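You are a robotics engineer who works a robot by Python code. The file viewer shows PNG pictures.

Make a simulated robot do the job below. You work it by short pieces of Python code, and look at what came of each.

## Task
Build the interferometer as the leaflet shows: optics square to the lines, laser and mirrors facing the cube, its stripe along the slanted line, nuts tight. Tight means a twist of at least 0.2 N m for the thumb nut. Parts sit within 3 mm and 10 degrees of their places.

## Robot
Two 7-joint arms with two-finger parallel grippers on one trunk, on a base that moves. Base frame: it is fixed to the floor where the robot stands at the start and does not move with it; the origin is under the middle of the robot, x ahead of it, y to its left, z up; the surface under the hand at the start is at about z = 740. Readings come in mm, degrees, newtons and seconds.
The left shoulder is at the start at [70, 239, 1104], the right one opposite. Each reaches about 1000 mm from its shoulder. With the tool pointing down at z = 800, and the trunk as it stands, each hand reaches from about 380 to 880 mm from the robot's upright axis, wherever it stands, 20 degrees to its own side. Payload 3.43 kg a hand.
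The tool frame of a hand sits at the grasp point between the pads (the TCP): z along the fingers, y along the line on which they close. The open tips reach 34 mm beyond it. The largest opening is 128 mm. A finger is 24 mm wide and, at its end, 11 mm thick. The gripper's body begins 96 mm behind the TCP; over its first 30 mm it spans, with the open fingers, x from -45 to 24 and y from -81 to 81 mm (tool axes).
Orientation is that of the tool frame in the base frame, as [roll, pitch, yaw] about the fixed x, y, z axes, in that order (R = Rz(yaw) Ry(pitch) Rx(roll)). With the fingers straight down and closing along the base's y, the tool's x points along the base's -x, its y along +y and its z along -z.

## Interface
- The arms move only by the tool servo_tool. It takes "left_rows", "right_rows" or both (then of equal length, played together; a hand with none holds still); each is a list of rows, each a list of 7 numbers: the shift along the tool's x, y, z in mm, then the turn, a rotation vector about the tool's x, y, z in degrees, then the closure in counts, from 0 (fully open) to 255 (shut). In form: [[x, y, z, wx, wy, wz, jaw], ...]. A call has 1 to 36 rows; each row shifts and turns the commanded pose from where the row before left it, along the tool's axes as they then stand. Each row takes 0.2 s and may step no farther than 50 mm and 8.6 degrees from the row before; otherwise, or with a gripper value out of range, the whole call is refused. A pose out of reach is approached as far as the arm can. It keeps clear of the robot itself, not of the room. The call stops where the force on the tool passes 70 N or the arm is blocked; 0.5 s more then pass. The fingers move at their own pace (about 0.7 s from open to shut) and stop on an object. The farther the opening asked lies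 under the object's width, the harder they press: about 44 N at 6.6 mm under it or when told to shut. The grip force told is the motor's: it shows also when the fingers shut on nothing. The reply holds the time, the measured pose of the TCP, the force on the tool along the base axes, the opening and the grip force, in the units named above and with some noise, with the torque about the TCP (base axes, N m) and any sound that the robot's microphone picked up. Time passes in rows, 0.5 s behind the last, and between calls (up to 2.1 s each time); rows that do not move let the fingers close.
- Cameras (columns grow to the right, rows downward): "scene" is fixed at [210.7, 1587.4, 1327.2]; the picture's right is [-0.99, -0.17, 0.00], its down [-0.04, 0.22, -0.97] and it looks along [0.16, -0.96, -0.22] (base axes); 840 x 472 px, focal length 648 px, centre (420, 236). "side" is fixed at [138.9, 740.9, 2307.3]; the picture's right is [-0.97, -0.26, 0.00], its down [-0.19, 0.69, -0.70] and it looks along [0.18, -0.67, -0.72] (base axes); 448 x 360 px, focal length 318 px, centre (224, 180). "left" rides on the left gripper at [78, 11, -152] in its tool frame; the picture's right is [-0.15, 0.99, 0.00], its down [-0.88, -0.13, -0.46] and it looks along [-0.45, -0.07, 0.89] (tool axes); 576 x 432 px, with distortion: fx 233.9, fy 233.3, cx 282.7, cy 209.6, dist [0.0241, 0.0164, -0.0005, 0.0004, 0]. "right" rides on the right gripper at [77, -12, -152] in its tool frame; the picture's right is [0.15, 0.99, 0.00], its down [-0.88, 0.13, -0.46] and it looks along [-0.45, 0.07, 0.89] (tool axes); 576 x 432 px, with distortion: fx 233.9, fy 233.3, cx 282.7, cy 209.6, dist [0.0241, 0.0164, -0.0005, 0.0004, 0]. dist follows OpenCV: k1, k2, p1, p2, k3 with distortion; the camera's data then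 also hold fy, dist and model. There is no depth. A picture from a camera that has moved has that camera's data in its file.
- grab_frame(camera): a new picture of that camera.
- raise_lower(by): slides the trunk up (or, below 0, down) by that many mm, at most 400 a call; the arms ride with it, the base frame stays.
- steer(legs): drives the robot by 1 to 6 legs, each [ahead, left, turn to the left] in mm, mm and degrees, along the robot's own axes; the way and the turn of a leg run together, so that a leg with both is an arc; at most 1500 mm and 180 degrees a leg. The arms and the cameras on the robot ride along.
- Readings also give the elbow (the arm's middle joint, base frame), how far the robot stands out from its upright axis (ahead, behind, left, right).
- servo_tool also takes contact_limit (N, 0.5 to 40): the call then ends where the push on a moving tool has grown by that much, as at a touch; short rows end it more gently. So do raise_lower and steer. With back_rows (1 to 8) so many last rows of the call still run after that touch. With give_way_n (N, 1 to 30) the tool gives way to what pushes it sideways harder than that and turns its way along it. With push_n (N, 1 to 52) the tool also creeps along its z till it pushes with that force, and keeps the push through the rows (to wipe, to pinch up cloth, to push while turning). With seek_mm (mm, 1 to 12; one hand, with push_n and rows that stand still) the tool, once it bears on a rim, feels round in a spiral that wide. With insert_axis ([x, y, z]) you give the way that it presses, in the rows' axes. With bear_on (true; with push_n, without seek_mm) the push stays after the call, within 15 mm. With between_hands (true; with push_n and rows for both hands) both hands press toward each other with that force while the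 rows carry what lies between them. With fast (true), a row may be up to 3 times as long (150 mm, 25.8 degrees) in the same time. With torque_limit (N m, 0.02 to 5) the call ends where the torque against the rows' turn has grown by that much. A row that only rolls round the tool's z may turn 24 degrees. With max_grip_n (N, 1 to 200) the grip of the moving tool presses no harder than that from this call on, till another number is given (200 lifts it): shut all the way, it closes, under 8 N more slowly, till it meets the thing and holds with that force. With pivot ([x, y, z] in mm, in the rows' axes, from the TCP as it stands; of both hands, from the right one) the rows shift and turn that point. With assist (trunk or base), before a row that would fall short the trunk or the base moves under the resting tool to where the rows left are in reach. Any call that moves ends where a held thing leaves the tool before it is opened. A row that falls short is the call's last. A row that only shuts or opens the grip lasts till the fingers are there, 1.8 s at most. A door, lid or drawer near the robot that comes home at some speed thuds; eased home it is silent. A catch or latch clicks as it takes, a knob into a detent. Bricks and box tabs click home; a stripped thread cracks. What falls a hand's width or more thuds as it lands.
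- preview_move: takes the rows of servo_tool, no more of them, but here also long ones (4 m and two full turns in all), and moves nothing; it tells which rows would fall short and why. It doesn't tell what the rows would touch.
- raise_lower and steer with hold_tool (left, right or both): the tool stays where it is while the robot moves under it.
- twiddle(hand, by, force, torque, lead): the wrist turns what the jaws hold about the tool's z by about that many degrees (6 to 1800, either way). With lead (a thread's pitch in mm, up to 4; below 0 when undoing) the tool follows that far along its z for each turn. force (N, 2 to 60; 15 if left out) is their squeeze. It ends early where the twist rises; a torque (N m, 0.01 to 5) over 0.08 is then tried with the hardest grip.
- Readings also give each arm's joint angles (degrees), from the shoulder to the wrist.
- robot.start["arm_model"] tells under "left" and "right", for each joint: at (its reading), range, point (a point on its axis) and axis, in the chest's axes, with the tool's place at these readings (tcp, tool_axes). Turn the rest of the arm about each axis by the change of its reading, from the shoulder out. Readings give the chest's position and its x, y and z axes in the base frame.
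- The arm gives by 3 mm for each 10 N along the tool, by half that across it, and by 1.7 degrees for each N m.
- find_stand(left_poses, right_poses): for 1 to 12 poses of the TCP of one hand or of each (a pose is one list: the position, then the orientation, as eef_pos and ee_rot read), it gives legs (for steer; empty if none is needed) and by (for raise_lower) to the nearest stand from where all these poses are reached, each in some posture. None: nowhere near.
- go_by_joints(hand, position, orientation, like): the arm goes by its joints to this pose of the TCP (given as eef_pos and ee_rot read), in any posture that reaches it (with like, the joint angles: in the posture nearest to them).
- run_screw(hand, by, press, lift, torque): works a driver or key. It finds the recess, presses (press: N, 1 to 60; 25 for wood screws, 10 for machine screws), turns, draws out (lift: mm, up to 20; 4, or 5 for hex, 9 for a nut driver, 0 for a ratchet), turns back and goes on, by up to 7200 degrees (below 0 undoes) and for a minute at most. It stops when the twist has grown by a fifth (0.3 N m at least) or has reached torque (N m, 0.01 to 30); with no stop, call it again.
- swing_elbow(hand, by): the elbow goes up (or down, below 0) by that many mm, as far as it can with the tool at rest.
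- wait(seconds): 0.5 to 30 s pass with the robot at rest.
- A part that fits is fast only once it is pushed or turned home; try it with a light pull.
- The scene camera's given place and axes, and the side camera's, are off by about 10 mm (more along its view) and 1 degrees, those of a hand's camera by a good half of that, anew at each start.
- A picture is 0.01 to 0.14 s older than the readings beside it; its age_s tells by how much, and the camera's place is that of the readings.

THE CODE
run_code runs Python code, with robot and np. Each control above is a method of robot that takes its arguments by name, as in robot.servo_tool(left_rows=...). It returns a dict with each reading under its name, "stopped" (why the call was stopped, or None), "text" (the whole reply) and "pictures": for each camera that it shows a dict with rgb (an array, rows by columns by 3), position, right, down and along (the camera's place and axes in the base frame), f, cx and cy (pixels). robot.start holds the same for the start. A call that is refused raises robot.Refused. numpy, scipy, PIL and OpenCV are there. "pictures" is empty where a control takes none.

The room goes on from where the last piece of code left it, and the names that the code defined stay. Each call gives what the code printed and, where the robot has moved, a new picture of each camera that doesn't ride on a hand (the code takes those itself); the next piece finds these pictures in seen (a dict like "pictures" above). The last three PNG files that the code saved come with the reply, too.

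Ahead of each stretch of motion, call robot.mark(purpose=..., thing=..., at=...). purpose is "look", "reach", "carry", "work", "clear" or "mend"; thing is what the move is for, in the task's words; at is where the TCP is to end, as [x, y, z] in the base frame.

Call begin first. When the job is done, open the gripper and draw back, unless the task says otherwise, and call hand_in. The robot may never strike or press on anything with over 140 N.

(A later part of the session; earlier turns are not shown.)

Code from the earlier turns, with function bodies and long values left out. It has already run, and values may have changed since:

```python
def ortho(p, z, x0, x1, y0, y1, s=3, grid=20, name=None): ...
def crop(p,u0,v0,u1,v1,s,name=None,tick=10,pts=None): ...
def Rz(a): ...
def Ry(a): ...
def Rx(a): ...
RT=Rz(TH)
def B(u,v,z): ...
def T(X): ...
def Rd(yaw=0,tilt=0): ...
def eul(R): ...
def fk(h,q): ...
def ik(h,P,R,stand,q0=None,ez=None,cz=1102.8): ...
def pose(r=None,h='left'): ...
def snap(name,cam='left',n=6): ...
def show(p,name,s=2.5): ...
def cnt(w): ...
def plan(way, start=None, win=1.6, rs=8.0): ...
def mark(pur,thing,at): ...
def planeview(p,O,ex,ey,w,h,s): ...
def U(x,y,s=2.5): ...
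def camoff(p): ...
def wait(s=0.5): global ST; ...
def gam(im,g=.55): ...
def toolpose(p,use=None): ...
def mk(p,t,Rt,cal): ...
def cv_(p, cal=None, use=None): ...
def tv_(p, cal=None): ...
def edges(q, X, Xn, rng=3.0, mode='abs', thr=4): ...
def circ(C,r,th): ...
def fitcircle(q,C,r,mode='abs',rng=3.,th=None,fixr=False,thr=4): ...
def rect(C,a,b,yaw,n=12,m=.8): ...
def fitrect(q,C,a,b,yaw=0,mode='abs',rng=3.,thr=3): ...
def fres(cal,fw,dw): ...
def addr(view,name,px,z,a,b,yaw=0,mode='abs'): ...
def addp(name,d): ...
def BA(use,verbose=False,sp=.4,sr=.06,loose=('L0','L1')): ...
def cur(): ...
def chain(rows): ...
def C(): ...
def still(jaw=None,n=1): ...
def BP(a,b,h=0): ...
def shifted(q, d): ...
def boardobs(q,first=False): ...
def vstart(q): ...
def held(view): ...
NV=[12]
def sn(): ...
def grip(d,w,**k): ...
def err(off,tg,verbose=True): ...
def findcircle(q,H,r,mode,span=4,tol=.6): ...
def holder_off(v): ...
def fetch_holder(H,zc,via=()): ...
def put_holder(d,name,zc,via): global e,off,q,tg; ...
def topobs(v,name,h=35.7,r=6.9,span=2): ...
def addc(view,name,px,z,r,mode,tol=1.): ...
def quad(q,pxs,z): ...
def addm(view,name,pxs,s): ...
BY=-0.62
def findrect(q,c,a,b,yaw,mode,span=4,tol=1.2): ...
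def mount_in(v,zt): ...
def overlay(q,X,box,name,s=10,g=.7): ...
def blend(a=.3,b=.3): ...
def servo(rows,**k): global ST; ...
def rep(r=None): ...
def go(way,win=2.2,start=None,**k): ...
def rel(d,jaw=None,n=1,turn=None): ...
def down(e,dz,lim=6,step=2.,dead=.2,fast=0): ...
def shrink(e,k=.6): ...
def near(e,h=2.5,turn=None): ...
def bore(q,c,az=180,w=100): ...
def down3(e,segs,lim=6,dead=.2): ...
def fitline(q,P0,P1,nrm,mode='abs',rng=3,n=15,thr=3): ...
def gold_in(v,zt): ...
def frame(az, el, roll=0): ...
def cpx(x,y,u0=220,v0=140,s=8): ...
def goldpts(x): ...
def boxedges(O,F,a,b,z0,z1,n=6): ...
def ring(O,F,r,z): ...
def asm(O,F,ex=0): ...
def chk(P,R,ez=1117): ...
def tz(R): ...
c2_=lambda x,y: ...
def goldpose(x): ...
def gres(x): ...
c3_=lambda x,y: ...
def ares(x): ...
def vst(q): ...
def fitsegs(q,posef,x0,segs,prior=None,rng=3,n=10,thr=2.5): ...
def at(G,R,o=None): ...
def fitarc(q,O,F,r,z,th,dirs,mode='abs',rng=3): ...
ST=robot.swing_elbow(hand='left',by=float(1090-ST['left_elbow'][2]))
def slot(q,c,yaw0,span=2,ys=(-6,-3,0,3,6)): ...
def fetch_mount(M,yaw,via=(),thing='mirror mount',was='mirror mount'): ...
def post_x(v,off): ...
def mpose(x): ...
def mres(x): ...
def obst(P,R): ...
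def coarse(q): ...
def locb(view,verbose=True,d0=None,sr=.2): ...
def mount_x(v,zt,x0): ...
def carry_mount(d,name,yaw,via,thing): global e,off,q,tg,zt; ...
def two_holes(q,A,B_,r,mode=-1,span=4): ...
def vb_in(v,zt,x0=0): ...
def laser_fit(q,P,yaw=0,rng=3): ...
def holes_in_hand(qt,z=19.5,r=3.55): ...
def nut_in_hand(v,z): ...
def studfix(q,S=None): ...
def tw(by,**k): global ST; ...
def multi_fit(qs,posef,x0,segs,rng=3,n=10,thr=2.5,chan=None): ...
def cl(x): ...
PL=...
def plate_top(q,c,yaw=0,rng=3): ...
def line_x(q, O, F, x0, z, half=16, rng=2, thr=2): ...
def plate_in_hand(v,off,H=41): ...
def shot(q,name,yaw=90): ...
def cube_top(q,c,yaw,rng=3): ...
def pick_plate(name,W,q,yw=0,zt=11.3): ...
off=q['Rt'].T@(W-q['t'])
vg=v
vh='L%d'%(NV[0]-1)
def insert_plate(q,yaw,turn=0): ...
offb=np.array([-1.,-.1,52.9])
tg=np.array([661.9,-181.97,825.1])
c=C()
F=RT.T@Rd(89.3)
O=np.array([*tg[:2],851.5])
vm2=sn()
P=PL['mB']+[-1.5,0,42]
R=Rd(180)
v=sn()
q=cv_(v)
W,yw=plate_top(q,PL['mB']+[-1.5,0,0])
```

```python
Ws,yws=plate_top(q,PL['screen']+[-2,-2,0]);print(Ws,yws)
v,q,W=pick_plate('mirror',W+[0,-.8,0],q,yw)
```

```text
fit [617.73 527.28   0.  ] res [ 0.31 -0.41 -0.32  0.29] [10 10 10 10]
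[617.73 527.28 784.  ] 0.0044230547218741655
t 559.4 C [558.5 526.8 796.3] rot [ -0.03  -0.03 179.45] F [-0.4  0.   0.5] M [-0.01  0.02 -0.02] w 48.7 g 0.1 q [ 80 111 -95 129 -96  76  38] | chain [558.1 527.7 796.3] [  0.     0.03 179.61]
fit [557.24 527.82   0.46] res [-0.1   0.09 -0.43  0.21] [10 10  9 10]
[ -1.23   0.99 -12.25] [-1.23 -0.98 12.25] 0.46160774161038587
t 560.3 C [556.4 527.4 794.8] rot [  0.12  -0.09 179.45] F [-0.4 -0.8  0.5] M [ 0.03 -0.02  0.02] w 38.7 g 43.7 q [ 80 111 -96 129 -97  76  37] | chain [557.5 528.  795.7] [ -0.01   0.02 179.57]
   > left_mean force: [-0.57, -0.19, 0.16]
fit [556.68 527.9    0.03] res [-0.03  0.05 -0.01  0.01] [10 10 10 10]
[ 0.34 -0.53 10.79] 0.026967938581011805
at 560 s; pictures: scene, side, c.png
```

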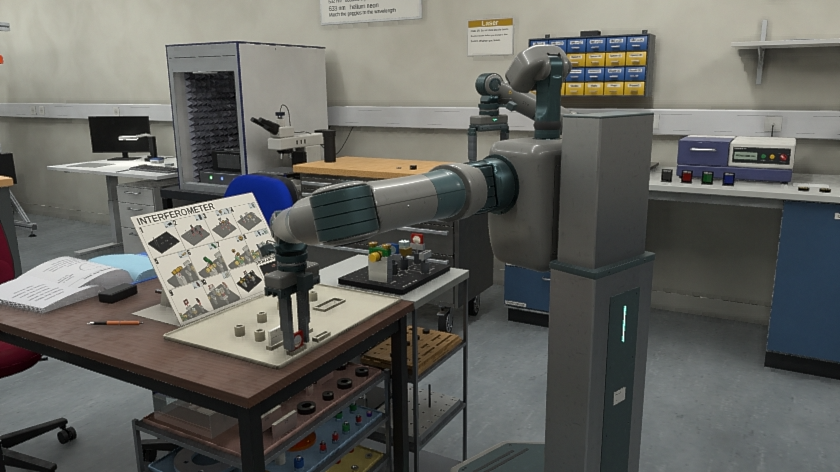

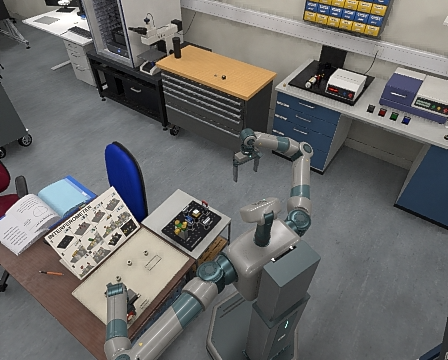

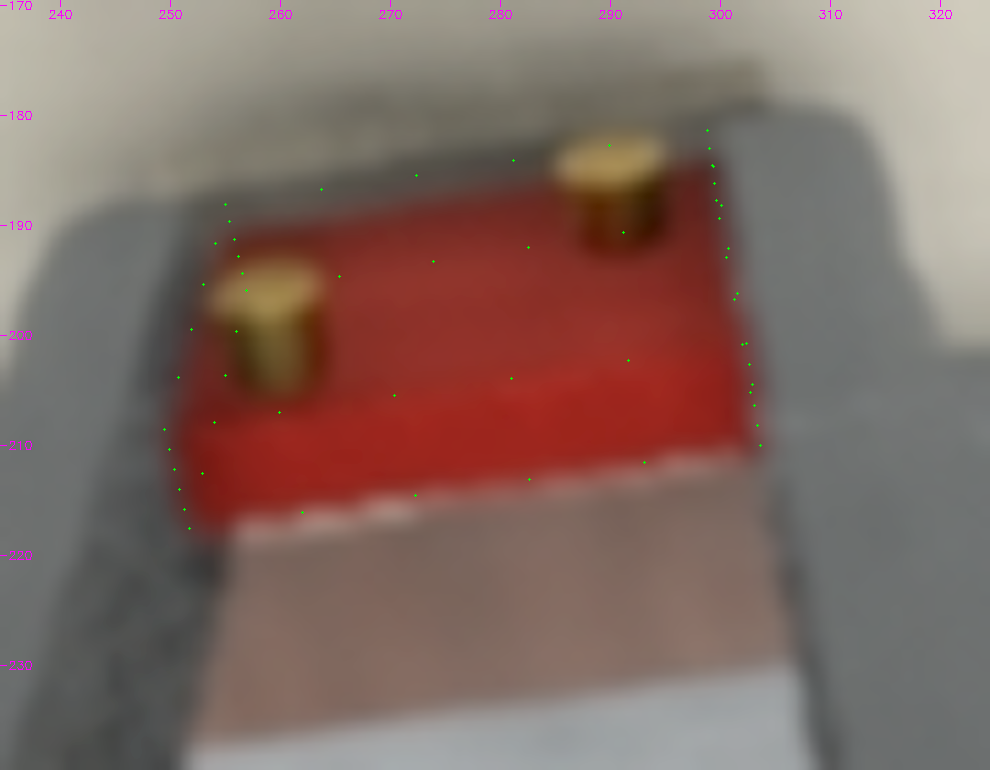

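```python
off=q['Rt'].T@(W-q['t']);off[1]=-.15;offb=off+[0,0,41];vg=v
tg=np.array([744.6,-99.8,825.1]);R=Rd(179.);P=at(tg,R,offb);print(P)
mark('carry','mirror',P+[0,0,-15])
c=C()
go([(c+[0,0,20],None,9),(c+[6,-22,50],None,18),((670,300,865),R,30),((742,90,900),R,30),(P+[0,50,31],R,26),(P+[-1,10,30],R,18),(P+[-1.5,0,25],R,11)])
assert ST['stopped'] is None;print(T(ST['left_elbow']))
e,q=err(offb,tg);vh='L%d'%(NV[0]-1)
print(slot(q,tg,BY));plate_in_hand(vh,off)
F=RT.T@Rd(179.38);print('slot near, outer',line_x(q,tg,F,4.2,0),line_x(q,tg,F,8,0,21))
show(q,'cur.png',2);overlay(q,np.r_[boxedges(q['t']+q['Rt']@off,q['Rt'],3.8,19.6,0,41),boxedges(tg,Rz(BY),4.2,20.15,0,0)],(235,155,325,230),'c.png',12,.8)
```

```text
[744.26 -99.94 876.89]
aim [742.76 -99.94 901.89]
t 567.3 C [ 742.  -103.7  900. ] rot [  0.08   0.45 179.13] F [ 0.1 -0.2  0. ] M [ 0.02 -0.02 -0.02] w 38.7 g 44.2 q [ 91  18 -86  85 -90  95  86] | chain [742.8 -99.9 901.9] [  0.   0. 179.]
[ 681.98  234.16 1107.9 ]
locb L145 n 30 rms 0.1 d [ 1.63  1.06  1.13 -0.06  0.1  -0.07] tcp [ 743.63 -102.63  901.1 ] rot [  0.15   0.35 179.06]
err [-0.32 -2.82 24.21]
(array([745.43, -99.74, 825.1 ]), array([ 7.21, 40.03, -0.71]), np.float64(0.16), array([10, 12,  8, 12]))
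bottom,topnear,topfar [(array([ 3.95, -0.89]), np.float64(0.36), 17), (array([ 3.84, -0.87]), np.float64(0.36), 17), (array([-4.61, -0.54]), np.float64(0.37), 17)]
slot near, outer (array([ 4.41, -0.28]), np.float64(0.28), 16) (array([ 8.38, -0.2 ]), np.float64(0.11), 17)
at 567 s; pictures: scene, side, cur.png, c.png
```

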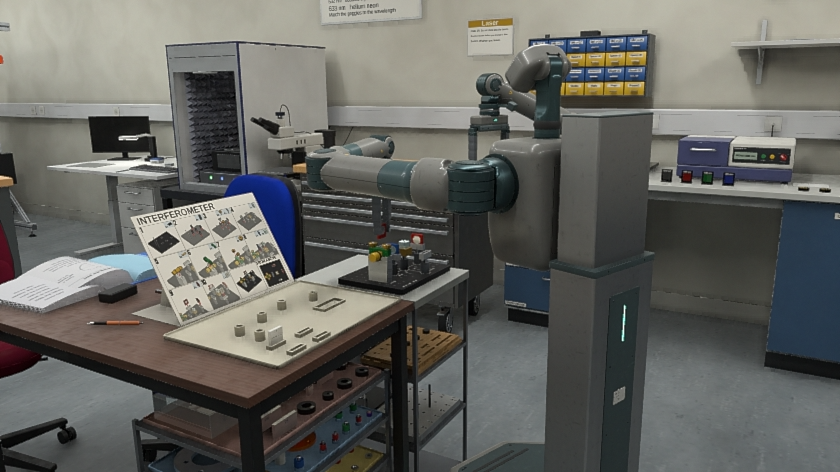

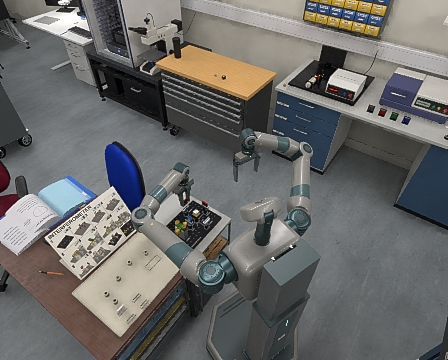

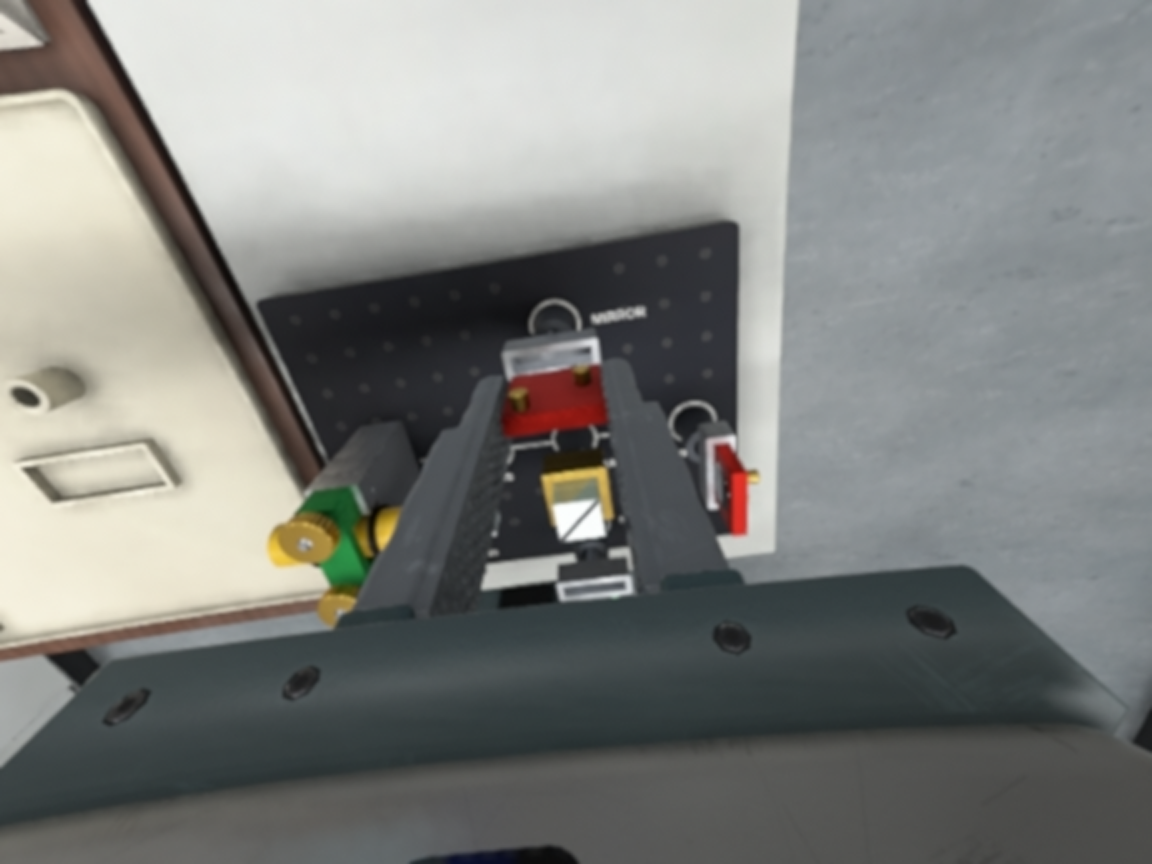

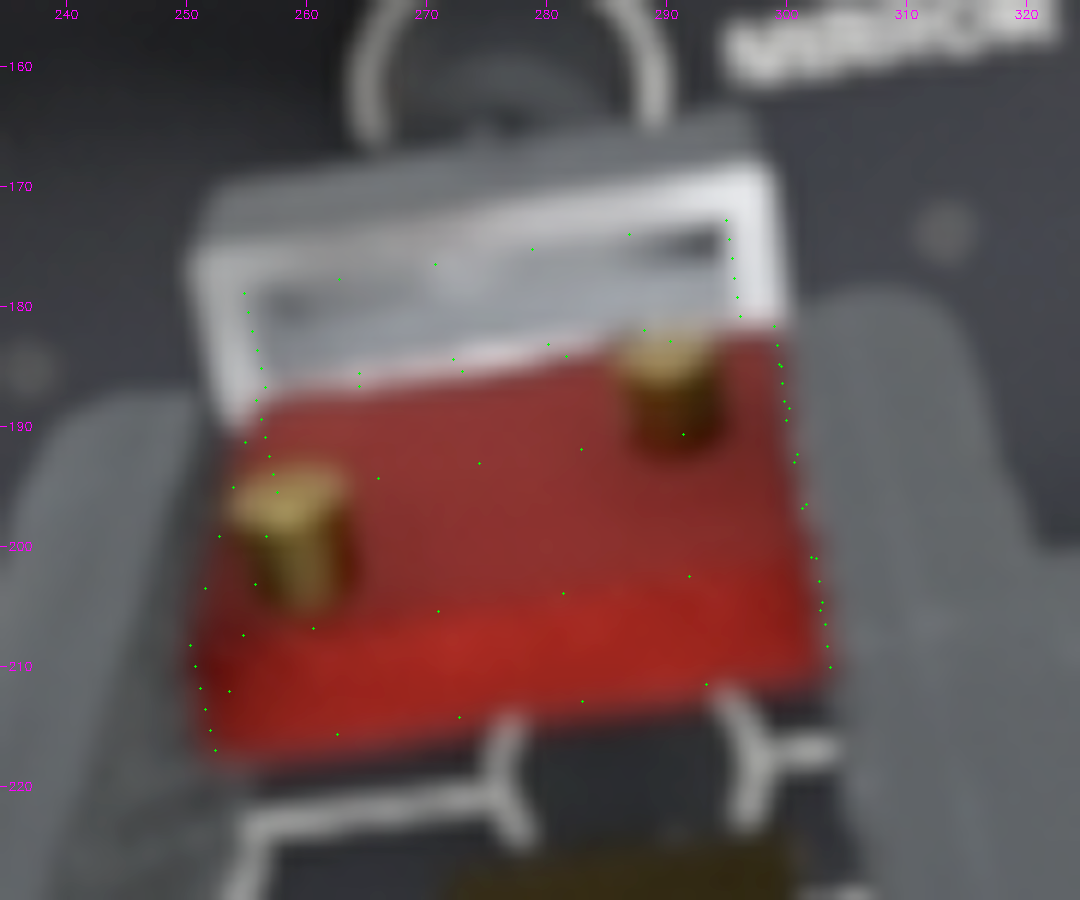

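```python
q145=q
offb=np.array([.33,-.15,52.3]);tg=np.array([744.65,-99.78,825.1])
e,q=insert_plate(q,0,-.1)
```

```text
[-0.38 -2.84 23.71]
t 568.3 C [744.9 -98.  880.4] rot [  0.16   0.4  179.12] F [1.  0.1 0. ] M [-0.    0.01 -0.01] w 38.7 g 44.2 q [ 90  19 -86  86 -91  93  85] | chain [742.8 -98.8 880.4] [  0.02   0.11 178.93]
locb L146 n 29 rms 0.09 d [ 0.47 -0.79  0.43  0.05  0.06 -0.07] tcp [745.39 -98.81 880.86] rot [  0.11   0.33 179.04]
err [1.37 1.   3.46]
at 568 s; pictures: scene, side, c.png
```

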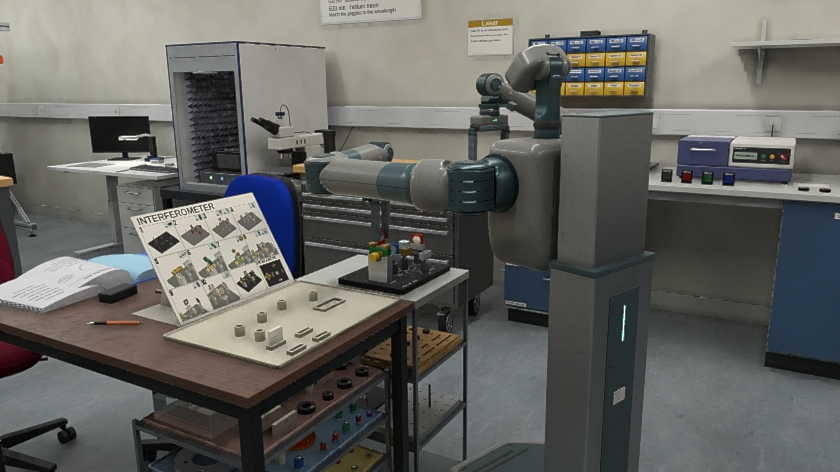

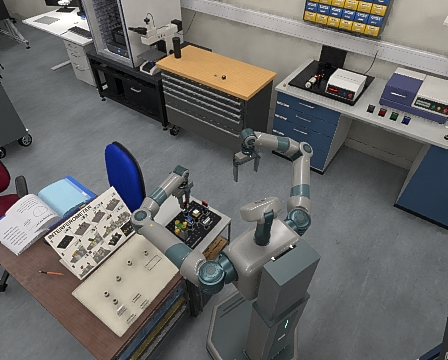

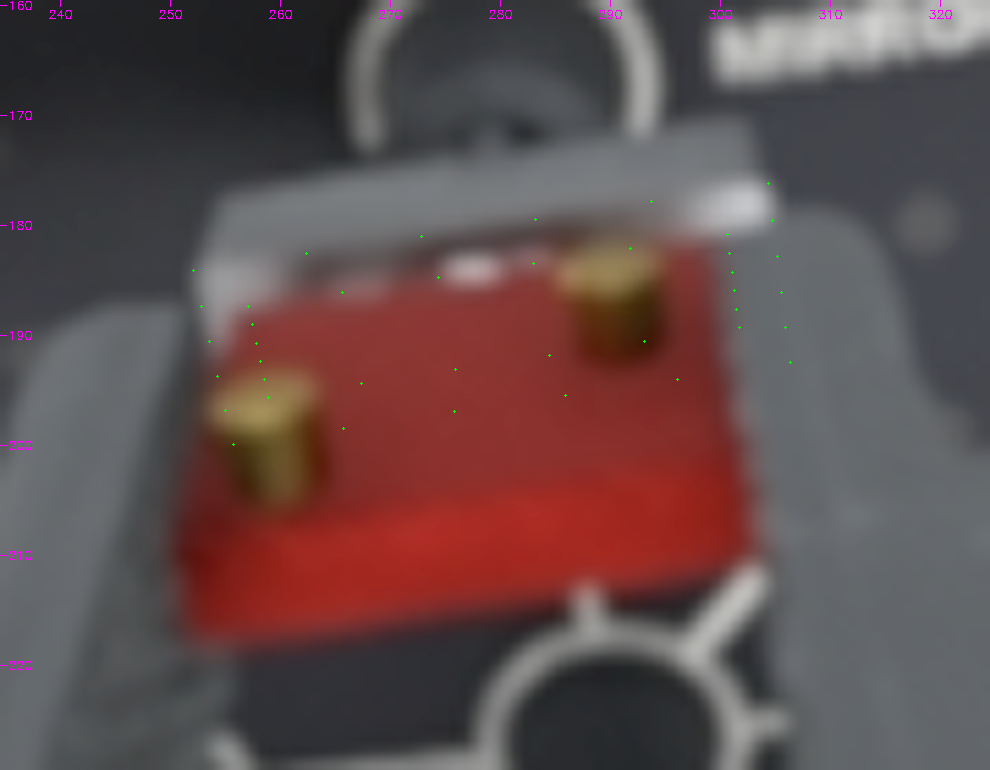

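```python
s_=shrink(e);servo(rel((-s_[0],-s_[1],-1.2)));assert ST['stopped'] is None
e,q=err(offb,tg);shot(q,'c.png',0)
if np.linalg.norm(e[:2])<1.2:
    down3(shrink(e),[(e[2]+2,.9),(10,2.5),(5.5,1.1)],3.5,dead=.25)
    e,q=err(offb,tg);shot(q,'d.png',0)
```

```text
t 568.8 C [742.  -98.5 878.4] rot [  0.05   0.42 179.07] F [1.  0.9 0.2] M [-0.    0.04  0.  ] w 38.7 g 44.2 q [ 90  19 -86  86 -91  93  86] | chain [742.6 -99.2 879.2] [  0.05   0.18 178.98]
locb L147 n 28 rms 0.08 d [ 2.45  0.16  0.3  -0.05 -0.   -0.03] tcp [744.42 -98.32 878.73] rot [  0.1    0.42 179.04]
err [0.48 1.51 1.33]
at 569 s; pictures: scene, side, c.png
```

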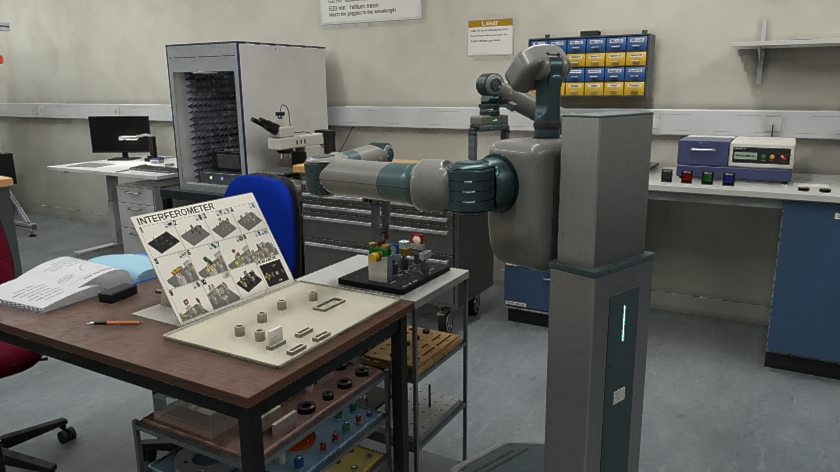

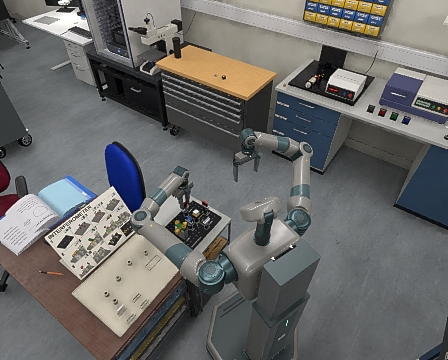

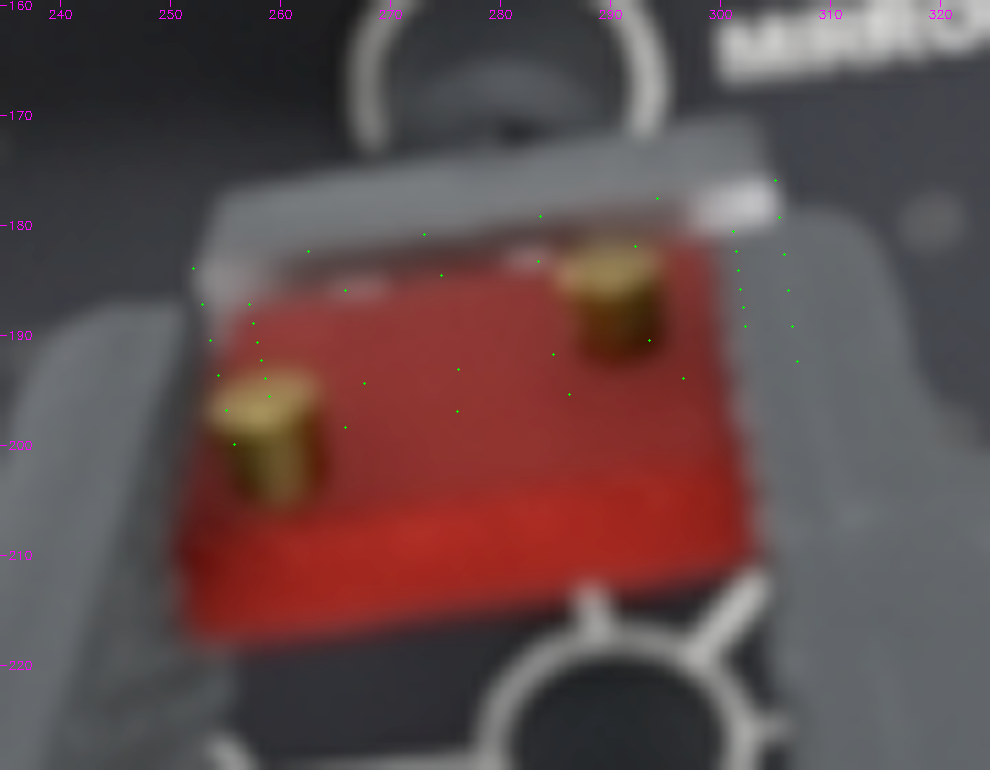

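```python
servo(rel((-.2,-1.1,0)));assert ST['stopped'] is None
e,q=err(offb,tg);shot(q,'c.png',0)
if np.linalg.norm(e[:2])<1.2:
    down3(shrink(e),[(e[2]+2.5,.9),(9.5,2.5),(5.5,1.1)],3.5,dead=.4)
    e,q=err(offb,tg);shot(q,'d.png',0)
```

```text
t 569.3 C [741.3 -98.2 879.3] rot [  0.06   0.39 179.01] F [ 0.9 -0.1 -0.8] M [-0.06  0.03  0.03] w 38.7 g 44.2 q [ 90  19 -86  86 -91  93  86] | chain [ 742.2 -100.1  879. ] [  0.05   0.24 179.  ]
locb L148 n 28 rms 0.08 d [ 2.63 -0.86 -0.26  0.01  0.07  0.03] tcp [743.94 -99.09 878.99] rot [  0.05   0.32 179.03]
err [-0.09  0.78  1.6 ]
t 572.6 C [742.3 -98.9 859.9] rot [  0.05   0.44 179.07] F [-0.4 -0.4  2.3] M [0.02 0.1  0.01] w 38.7 g 44.2 q [ 88  19 -87  86 -92  92  86] | chain [741.9 -99.5 859.5] [  0.06   0.28 179.  ]
locb L149 n 31 rms 0.09 d [ 1.77 -0.66  1.72 -0.1   0.13 -0.05] tcp [744.08 -99.56 861.62] rot [  0.15   0.32 179.02]
err [  0.05   0.21 -15.78]
at 573 s; pictures: scene, side, c.png, d.png
```

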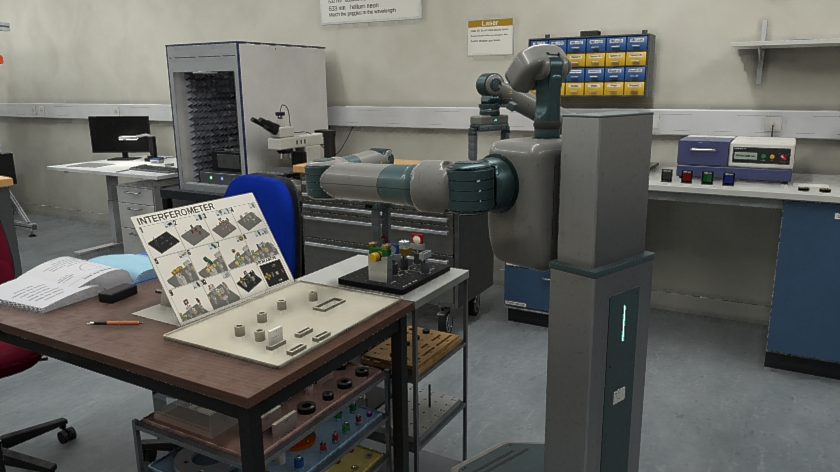

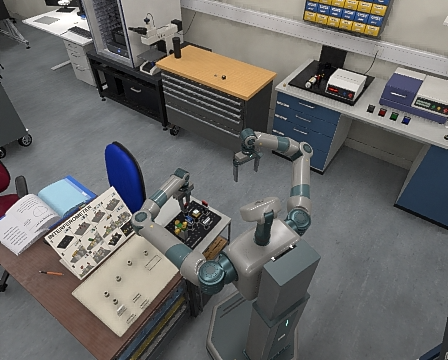

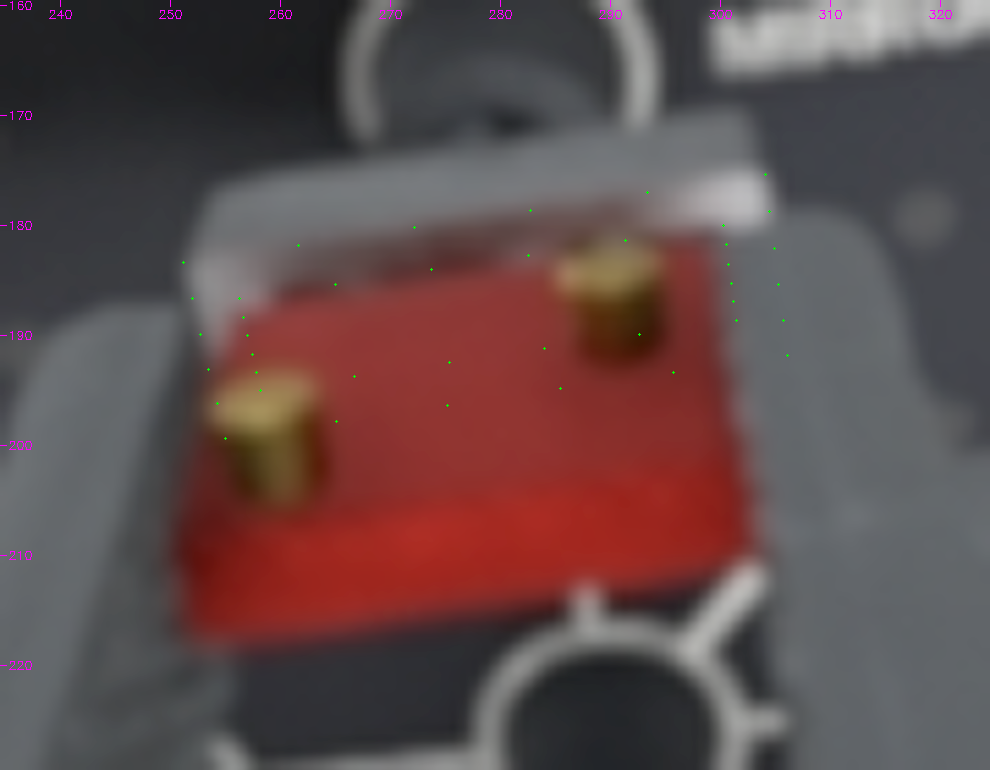

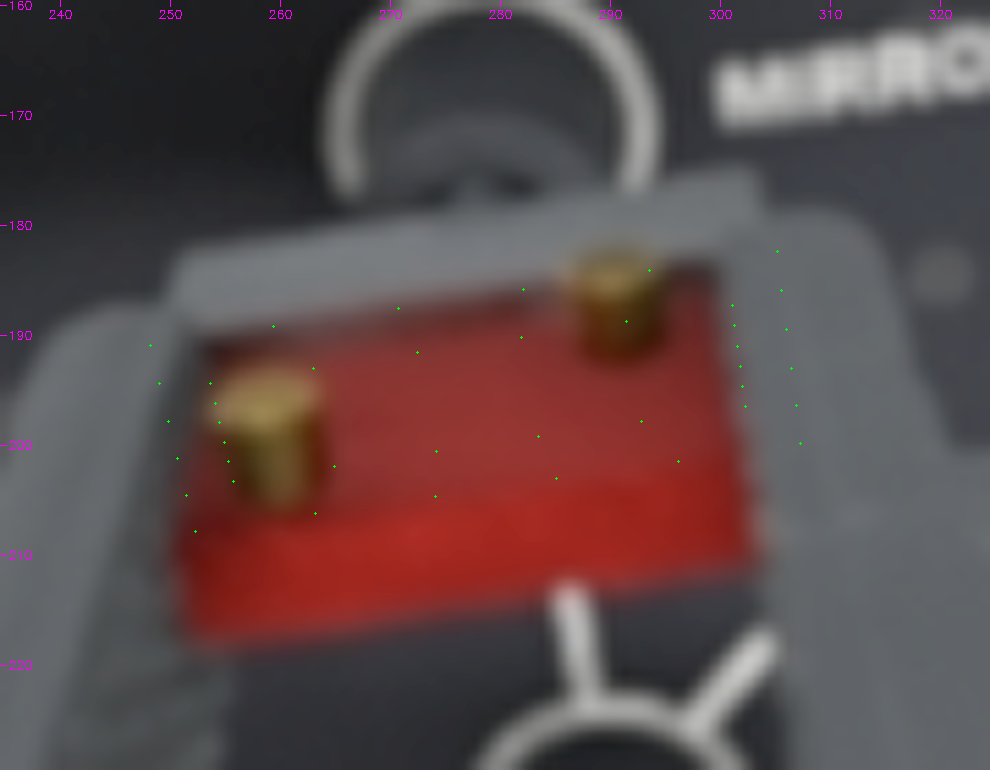

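```python
c=C();mark('clear','mirror',c+[0,0,55])
servo(still(cnt(50)))
vm1=sn();q=locb(vm1);shot(q,'d.png',0)
P=Ws+[0,0,42];R=Rd(180)
mark('reach','screen',P)
go([(c+[0,0,50],None,16,cnt(50)),(c+[-2,40,66],R,32,cnt(50)),((715,150,920),R,44,cnt(54)),(P+[8,-30,40],R,42,cnt(60)),(P,R,16,cnt(60))])
assert ST['stopped'] is None;print(T(ST['left_elbow']))
v=sn();q=cv_(v);W,yw=plate_top(q,Ws);print(W-q['t'],yw)
show(q,'cur.png',2);overlay(q,boxedges(W,Rz(yw),3.9,19.9,0,-41),(235,155,325,225),'c.png',11,1.3)
```

```text
t 573.3 C [ 743.4 -100.2  859.5] rot [ -0.13   0.31 179.02] F [ 0.3  0.3 -0.3] M [-0.03 -0.    0.01] w 49.8 g 0.1 q [ 88  19 -87  86 -92  92  86] | chain [742.  -99.4 859.6] [  0.05   0.32 179.02]
   > left_mean force: [-0.03, 0.25, 1.1]
locb L150 n 29 rms 0.09 d [ 0.96 -0.   -0.33 -0.01  0.09  0.01] tcp [ 744.35 -100.19  859.18] rot [ -0.12   0.22 179.03]
aim [617.73 527.28 826.  ]
t 579.0 C [617.8 526.1 825.5] rot [   0.29   -0.41 -179.9 ] F [-0.8  0.2  1.1] M [ 0.04 -0.01  0.  ] w 58.7 g 0.1 q [ 82 104 -90 121 -92  82  36] | chain [617.7 527.3 826. ] [  0.   0. 180.]
[ 327.29  698.56 1108.8 ]
fit [615.78 527.26  -0.03] res [-0.31  0.28 -0.38  0.34] [10 10 10 10]
[ -2.03   1.11 -41.51] -0.029600152848675752
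at 579 s; pictures: scene, side, d.png, cur.png, c.png
```

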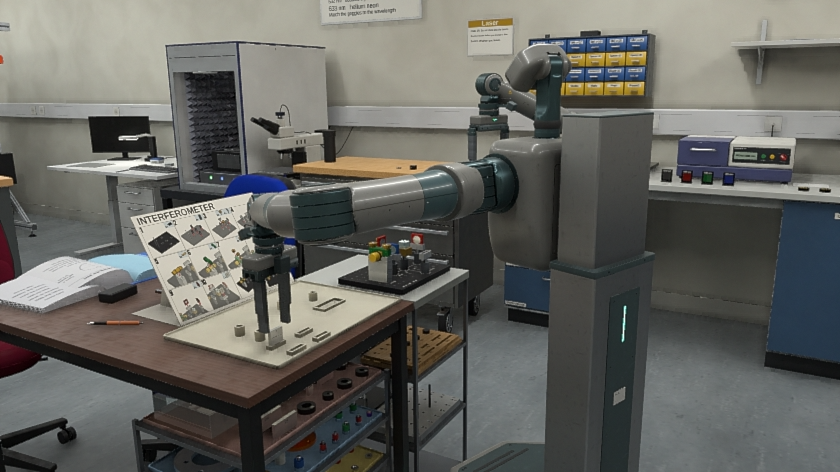

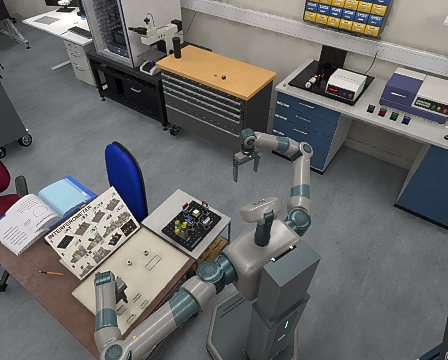

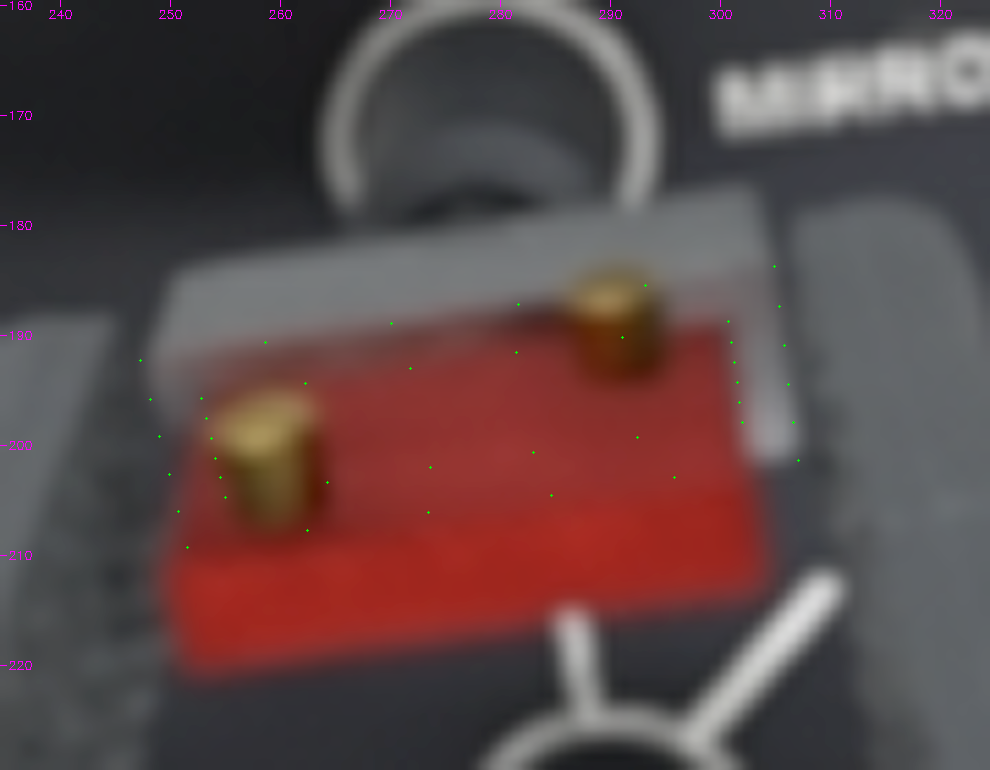

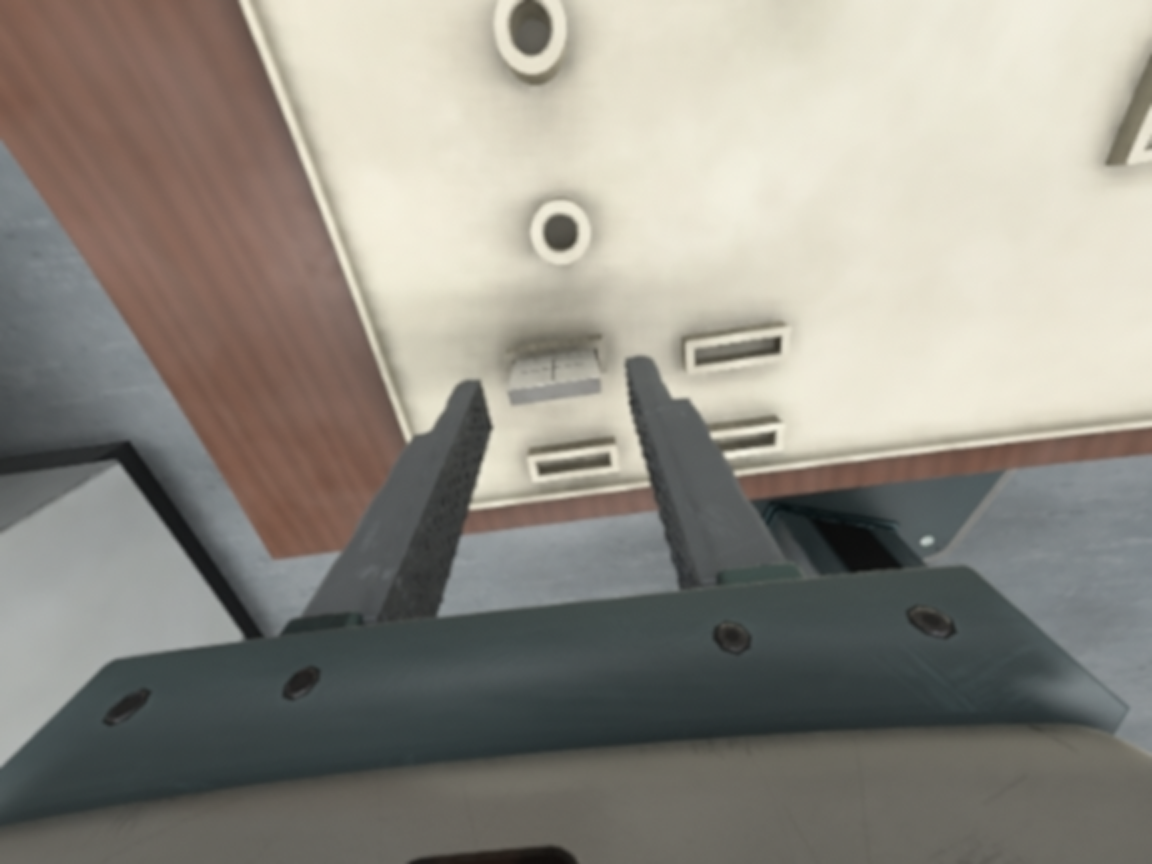

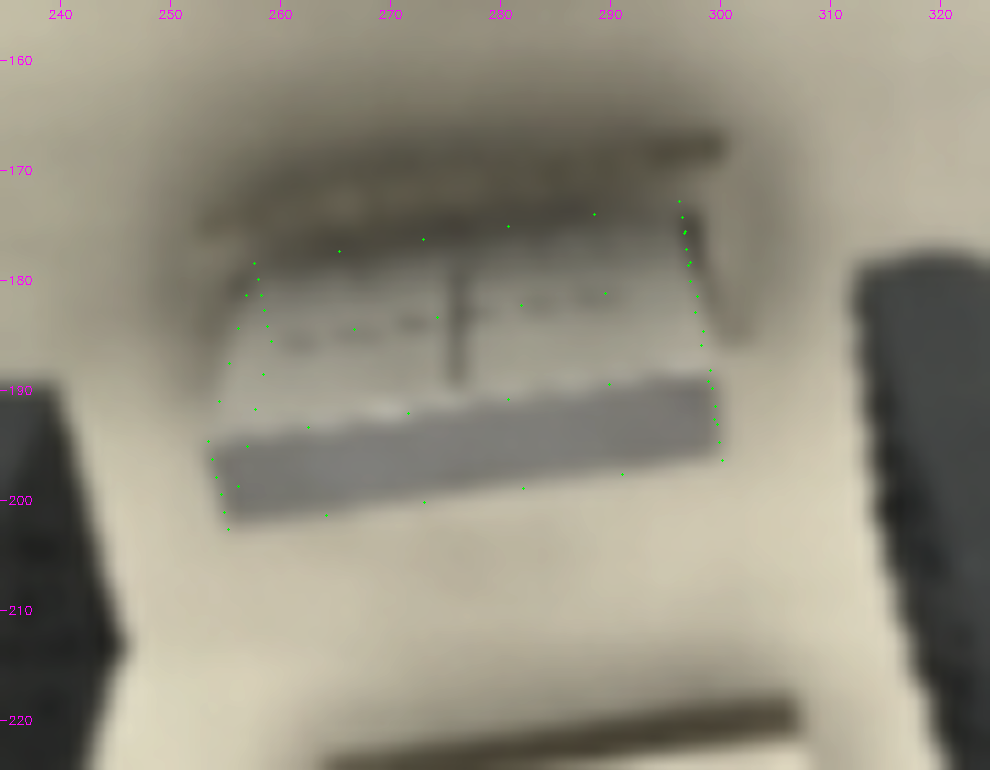

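```python
v,q,W=pick_plate('screen',W,q,yw,12.)
assert 37<ST['left_grip_width']<41
off=q['Rt'].T@(W-q['t']);off[1]=-.15;offb=off+[0,0,41];vg=v
for n in ('L100','L112','L125','L128'): print(n,slot(locb(n,False),BP(-76,0,65.8),BY))
tg=np.array([586.1,-98.8,825.1]);R=Rd(178.9);P=at(tg,R,offb);print(P)
mark('carry','screen',P+[0,0,-15])
c=C()
go([(c+[0,0,20],None,9),(c+[0,-22,50],None,18),((608,300,865),R,30),((592,90,900),R,30),(P+[0,50,31],R,26),(P+[-1,10,30],R,18),(P+[-1.5,1,25],R,11)])
assert ST['stopped'] is None;print(T(ST['left_elbow']))
e,q=err(offb,tg);vh='L%d'%(NV[0]-1)
print(slot(q,tg,BY));plate_in_hand(vh,off);plate_in_hand(vg,off)
F=RT.T@Rd(179.38);print('slot near, outer',line_x(q,tg,F,4.2,0),line_x(q,tg,F,8,0,21))
show(q,'cur.png',2);overlay(q,np.r_[boxedges(q['t']+q['Rt']@off,q['Rt'],3.8,19.6,0,41),boxedges(tg,Rz(BY),4.2,20.15,0,0)],(235,155,325,230),'d.png',12,.9)
```

```text
t 580.3 C [616.3 526.6 794.8] rot [  -0.04   -0.11 -179.88] F [0.5 0.3 0. ] M [-0.02 -0.01  0.02] w 48.8 g 0.0 q [ 80 104 -93 120 -95  77  37] | chain [616.6 527.6 796.3] [   0.07   -0.1  -179.99]
fit [615.98 527.79   0.33] res [-0.33  0.27 -0.67  0.56] [10 10 10 10]
[ -0.31   1.23 -10.76] [-0.28 -1.22 10.77] 0.33221491607138315
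t 581.4 C [617.7 527.2 796. ] rot [   0.07   -0.2  -179.88] F [-0.3 -0.7  0.2] M [ 0.03 -0.01 -0.02] w 38.7 g 44.0 q [ 79 104 -93 120 -94  77  37] | chain [616.4 527.9 796.6] [   0.04   -0.11 -179.96]
   > left_mean force: [-0.28, -0.04, 0.47]
fit [617.43 527.75   0.73] res [-0.27  0.16  0.42 -0.67] [10 10 10  8]
[-0.27 -0.56 11.96] 0.7273614461513435
L100 (array([586.36, -97.65, 825.1 ]), array([ 8.61, 40.79, -1.78]), np.float64(0.21), array([12,  0,  7, 12]))
L112 (array([586.3 , -98.11, 825.1 ]), array([ 8.16, 39.92, -1.41]), np.float64(0.15), array([12,  3,  6, 12]))
L125 (array([585.9 , -98.97, 825.1 ]), array([ 7.94, 40.34, -0.96]), np.float64(0.13), array([ 1, 12, 12, 12]))
L128 (array([586.1 , -98.98, 825.1 ]), array([ 8.  , 40.15, -1.23]), np.float64(0.11), array([ 1, 12, 12, 12]))
[586.37 -98.96 878.06]
aim [584.87 -97.96 903.06]
t 588.4 C [584.9 -95.6 903.8] rot [  0.01  -0.35 178.85] F [ 1.4  1.1 -0.4] M [0.   0.   0.02] w 38.7 g 43.5 q [ 92  18 -85 111 -86  94 112] | chain [584.9 -98.  903.1] [  0.    0.  178.9]
[ 680.24  226.25 1113.5 ]
locb L154 n 31 rms 0.1 d [ 1.69 -1.35  0.6   0.07 -0.05 -0.04] tcp [586.61 -96.95 904.37] rot [ -0.06  -0.29 178.81]
err [-0.03  2.06 26.31]
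(array([586.42, -99.08, 825.1 ]), array([ 8.15, 40.06, -0.73]), np.float64(0.27), array([10, 12,  5, 12]))
bottom,topnear,topfar [(array([2.86, 0.24]), np.float64(0.32), 14), (array([3.24, 0.15]), np.float64(0.29), 17), (array([-4.09, -0.5 ]), np.float64(0.19), 17)]
bottom,topnear,topfar [(array([1.67, 0.33]), np.float64(0.07), 17), (array([ 3.38, -0.39]), np.float64(0.19), 17), (array([-3.89, -0.33]), np.float64(0.07), 17)]
slot near, outer (array([4.4 , 0.07]), np.float64(0.22), 14) (array([8.47, 0.23]), np.float64(0.09), 17)
at 588 s; pictures: scene, side, c.png, cur.png, d.png
```

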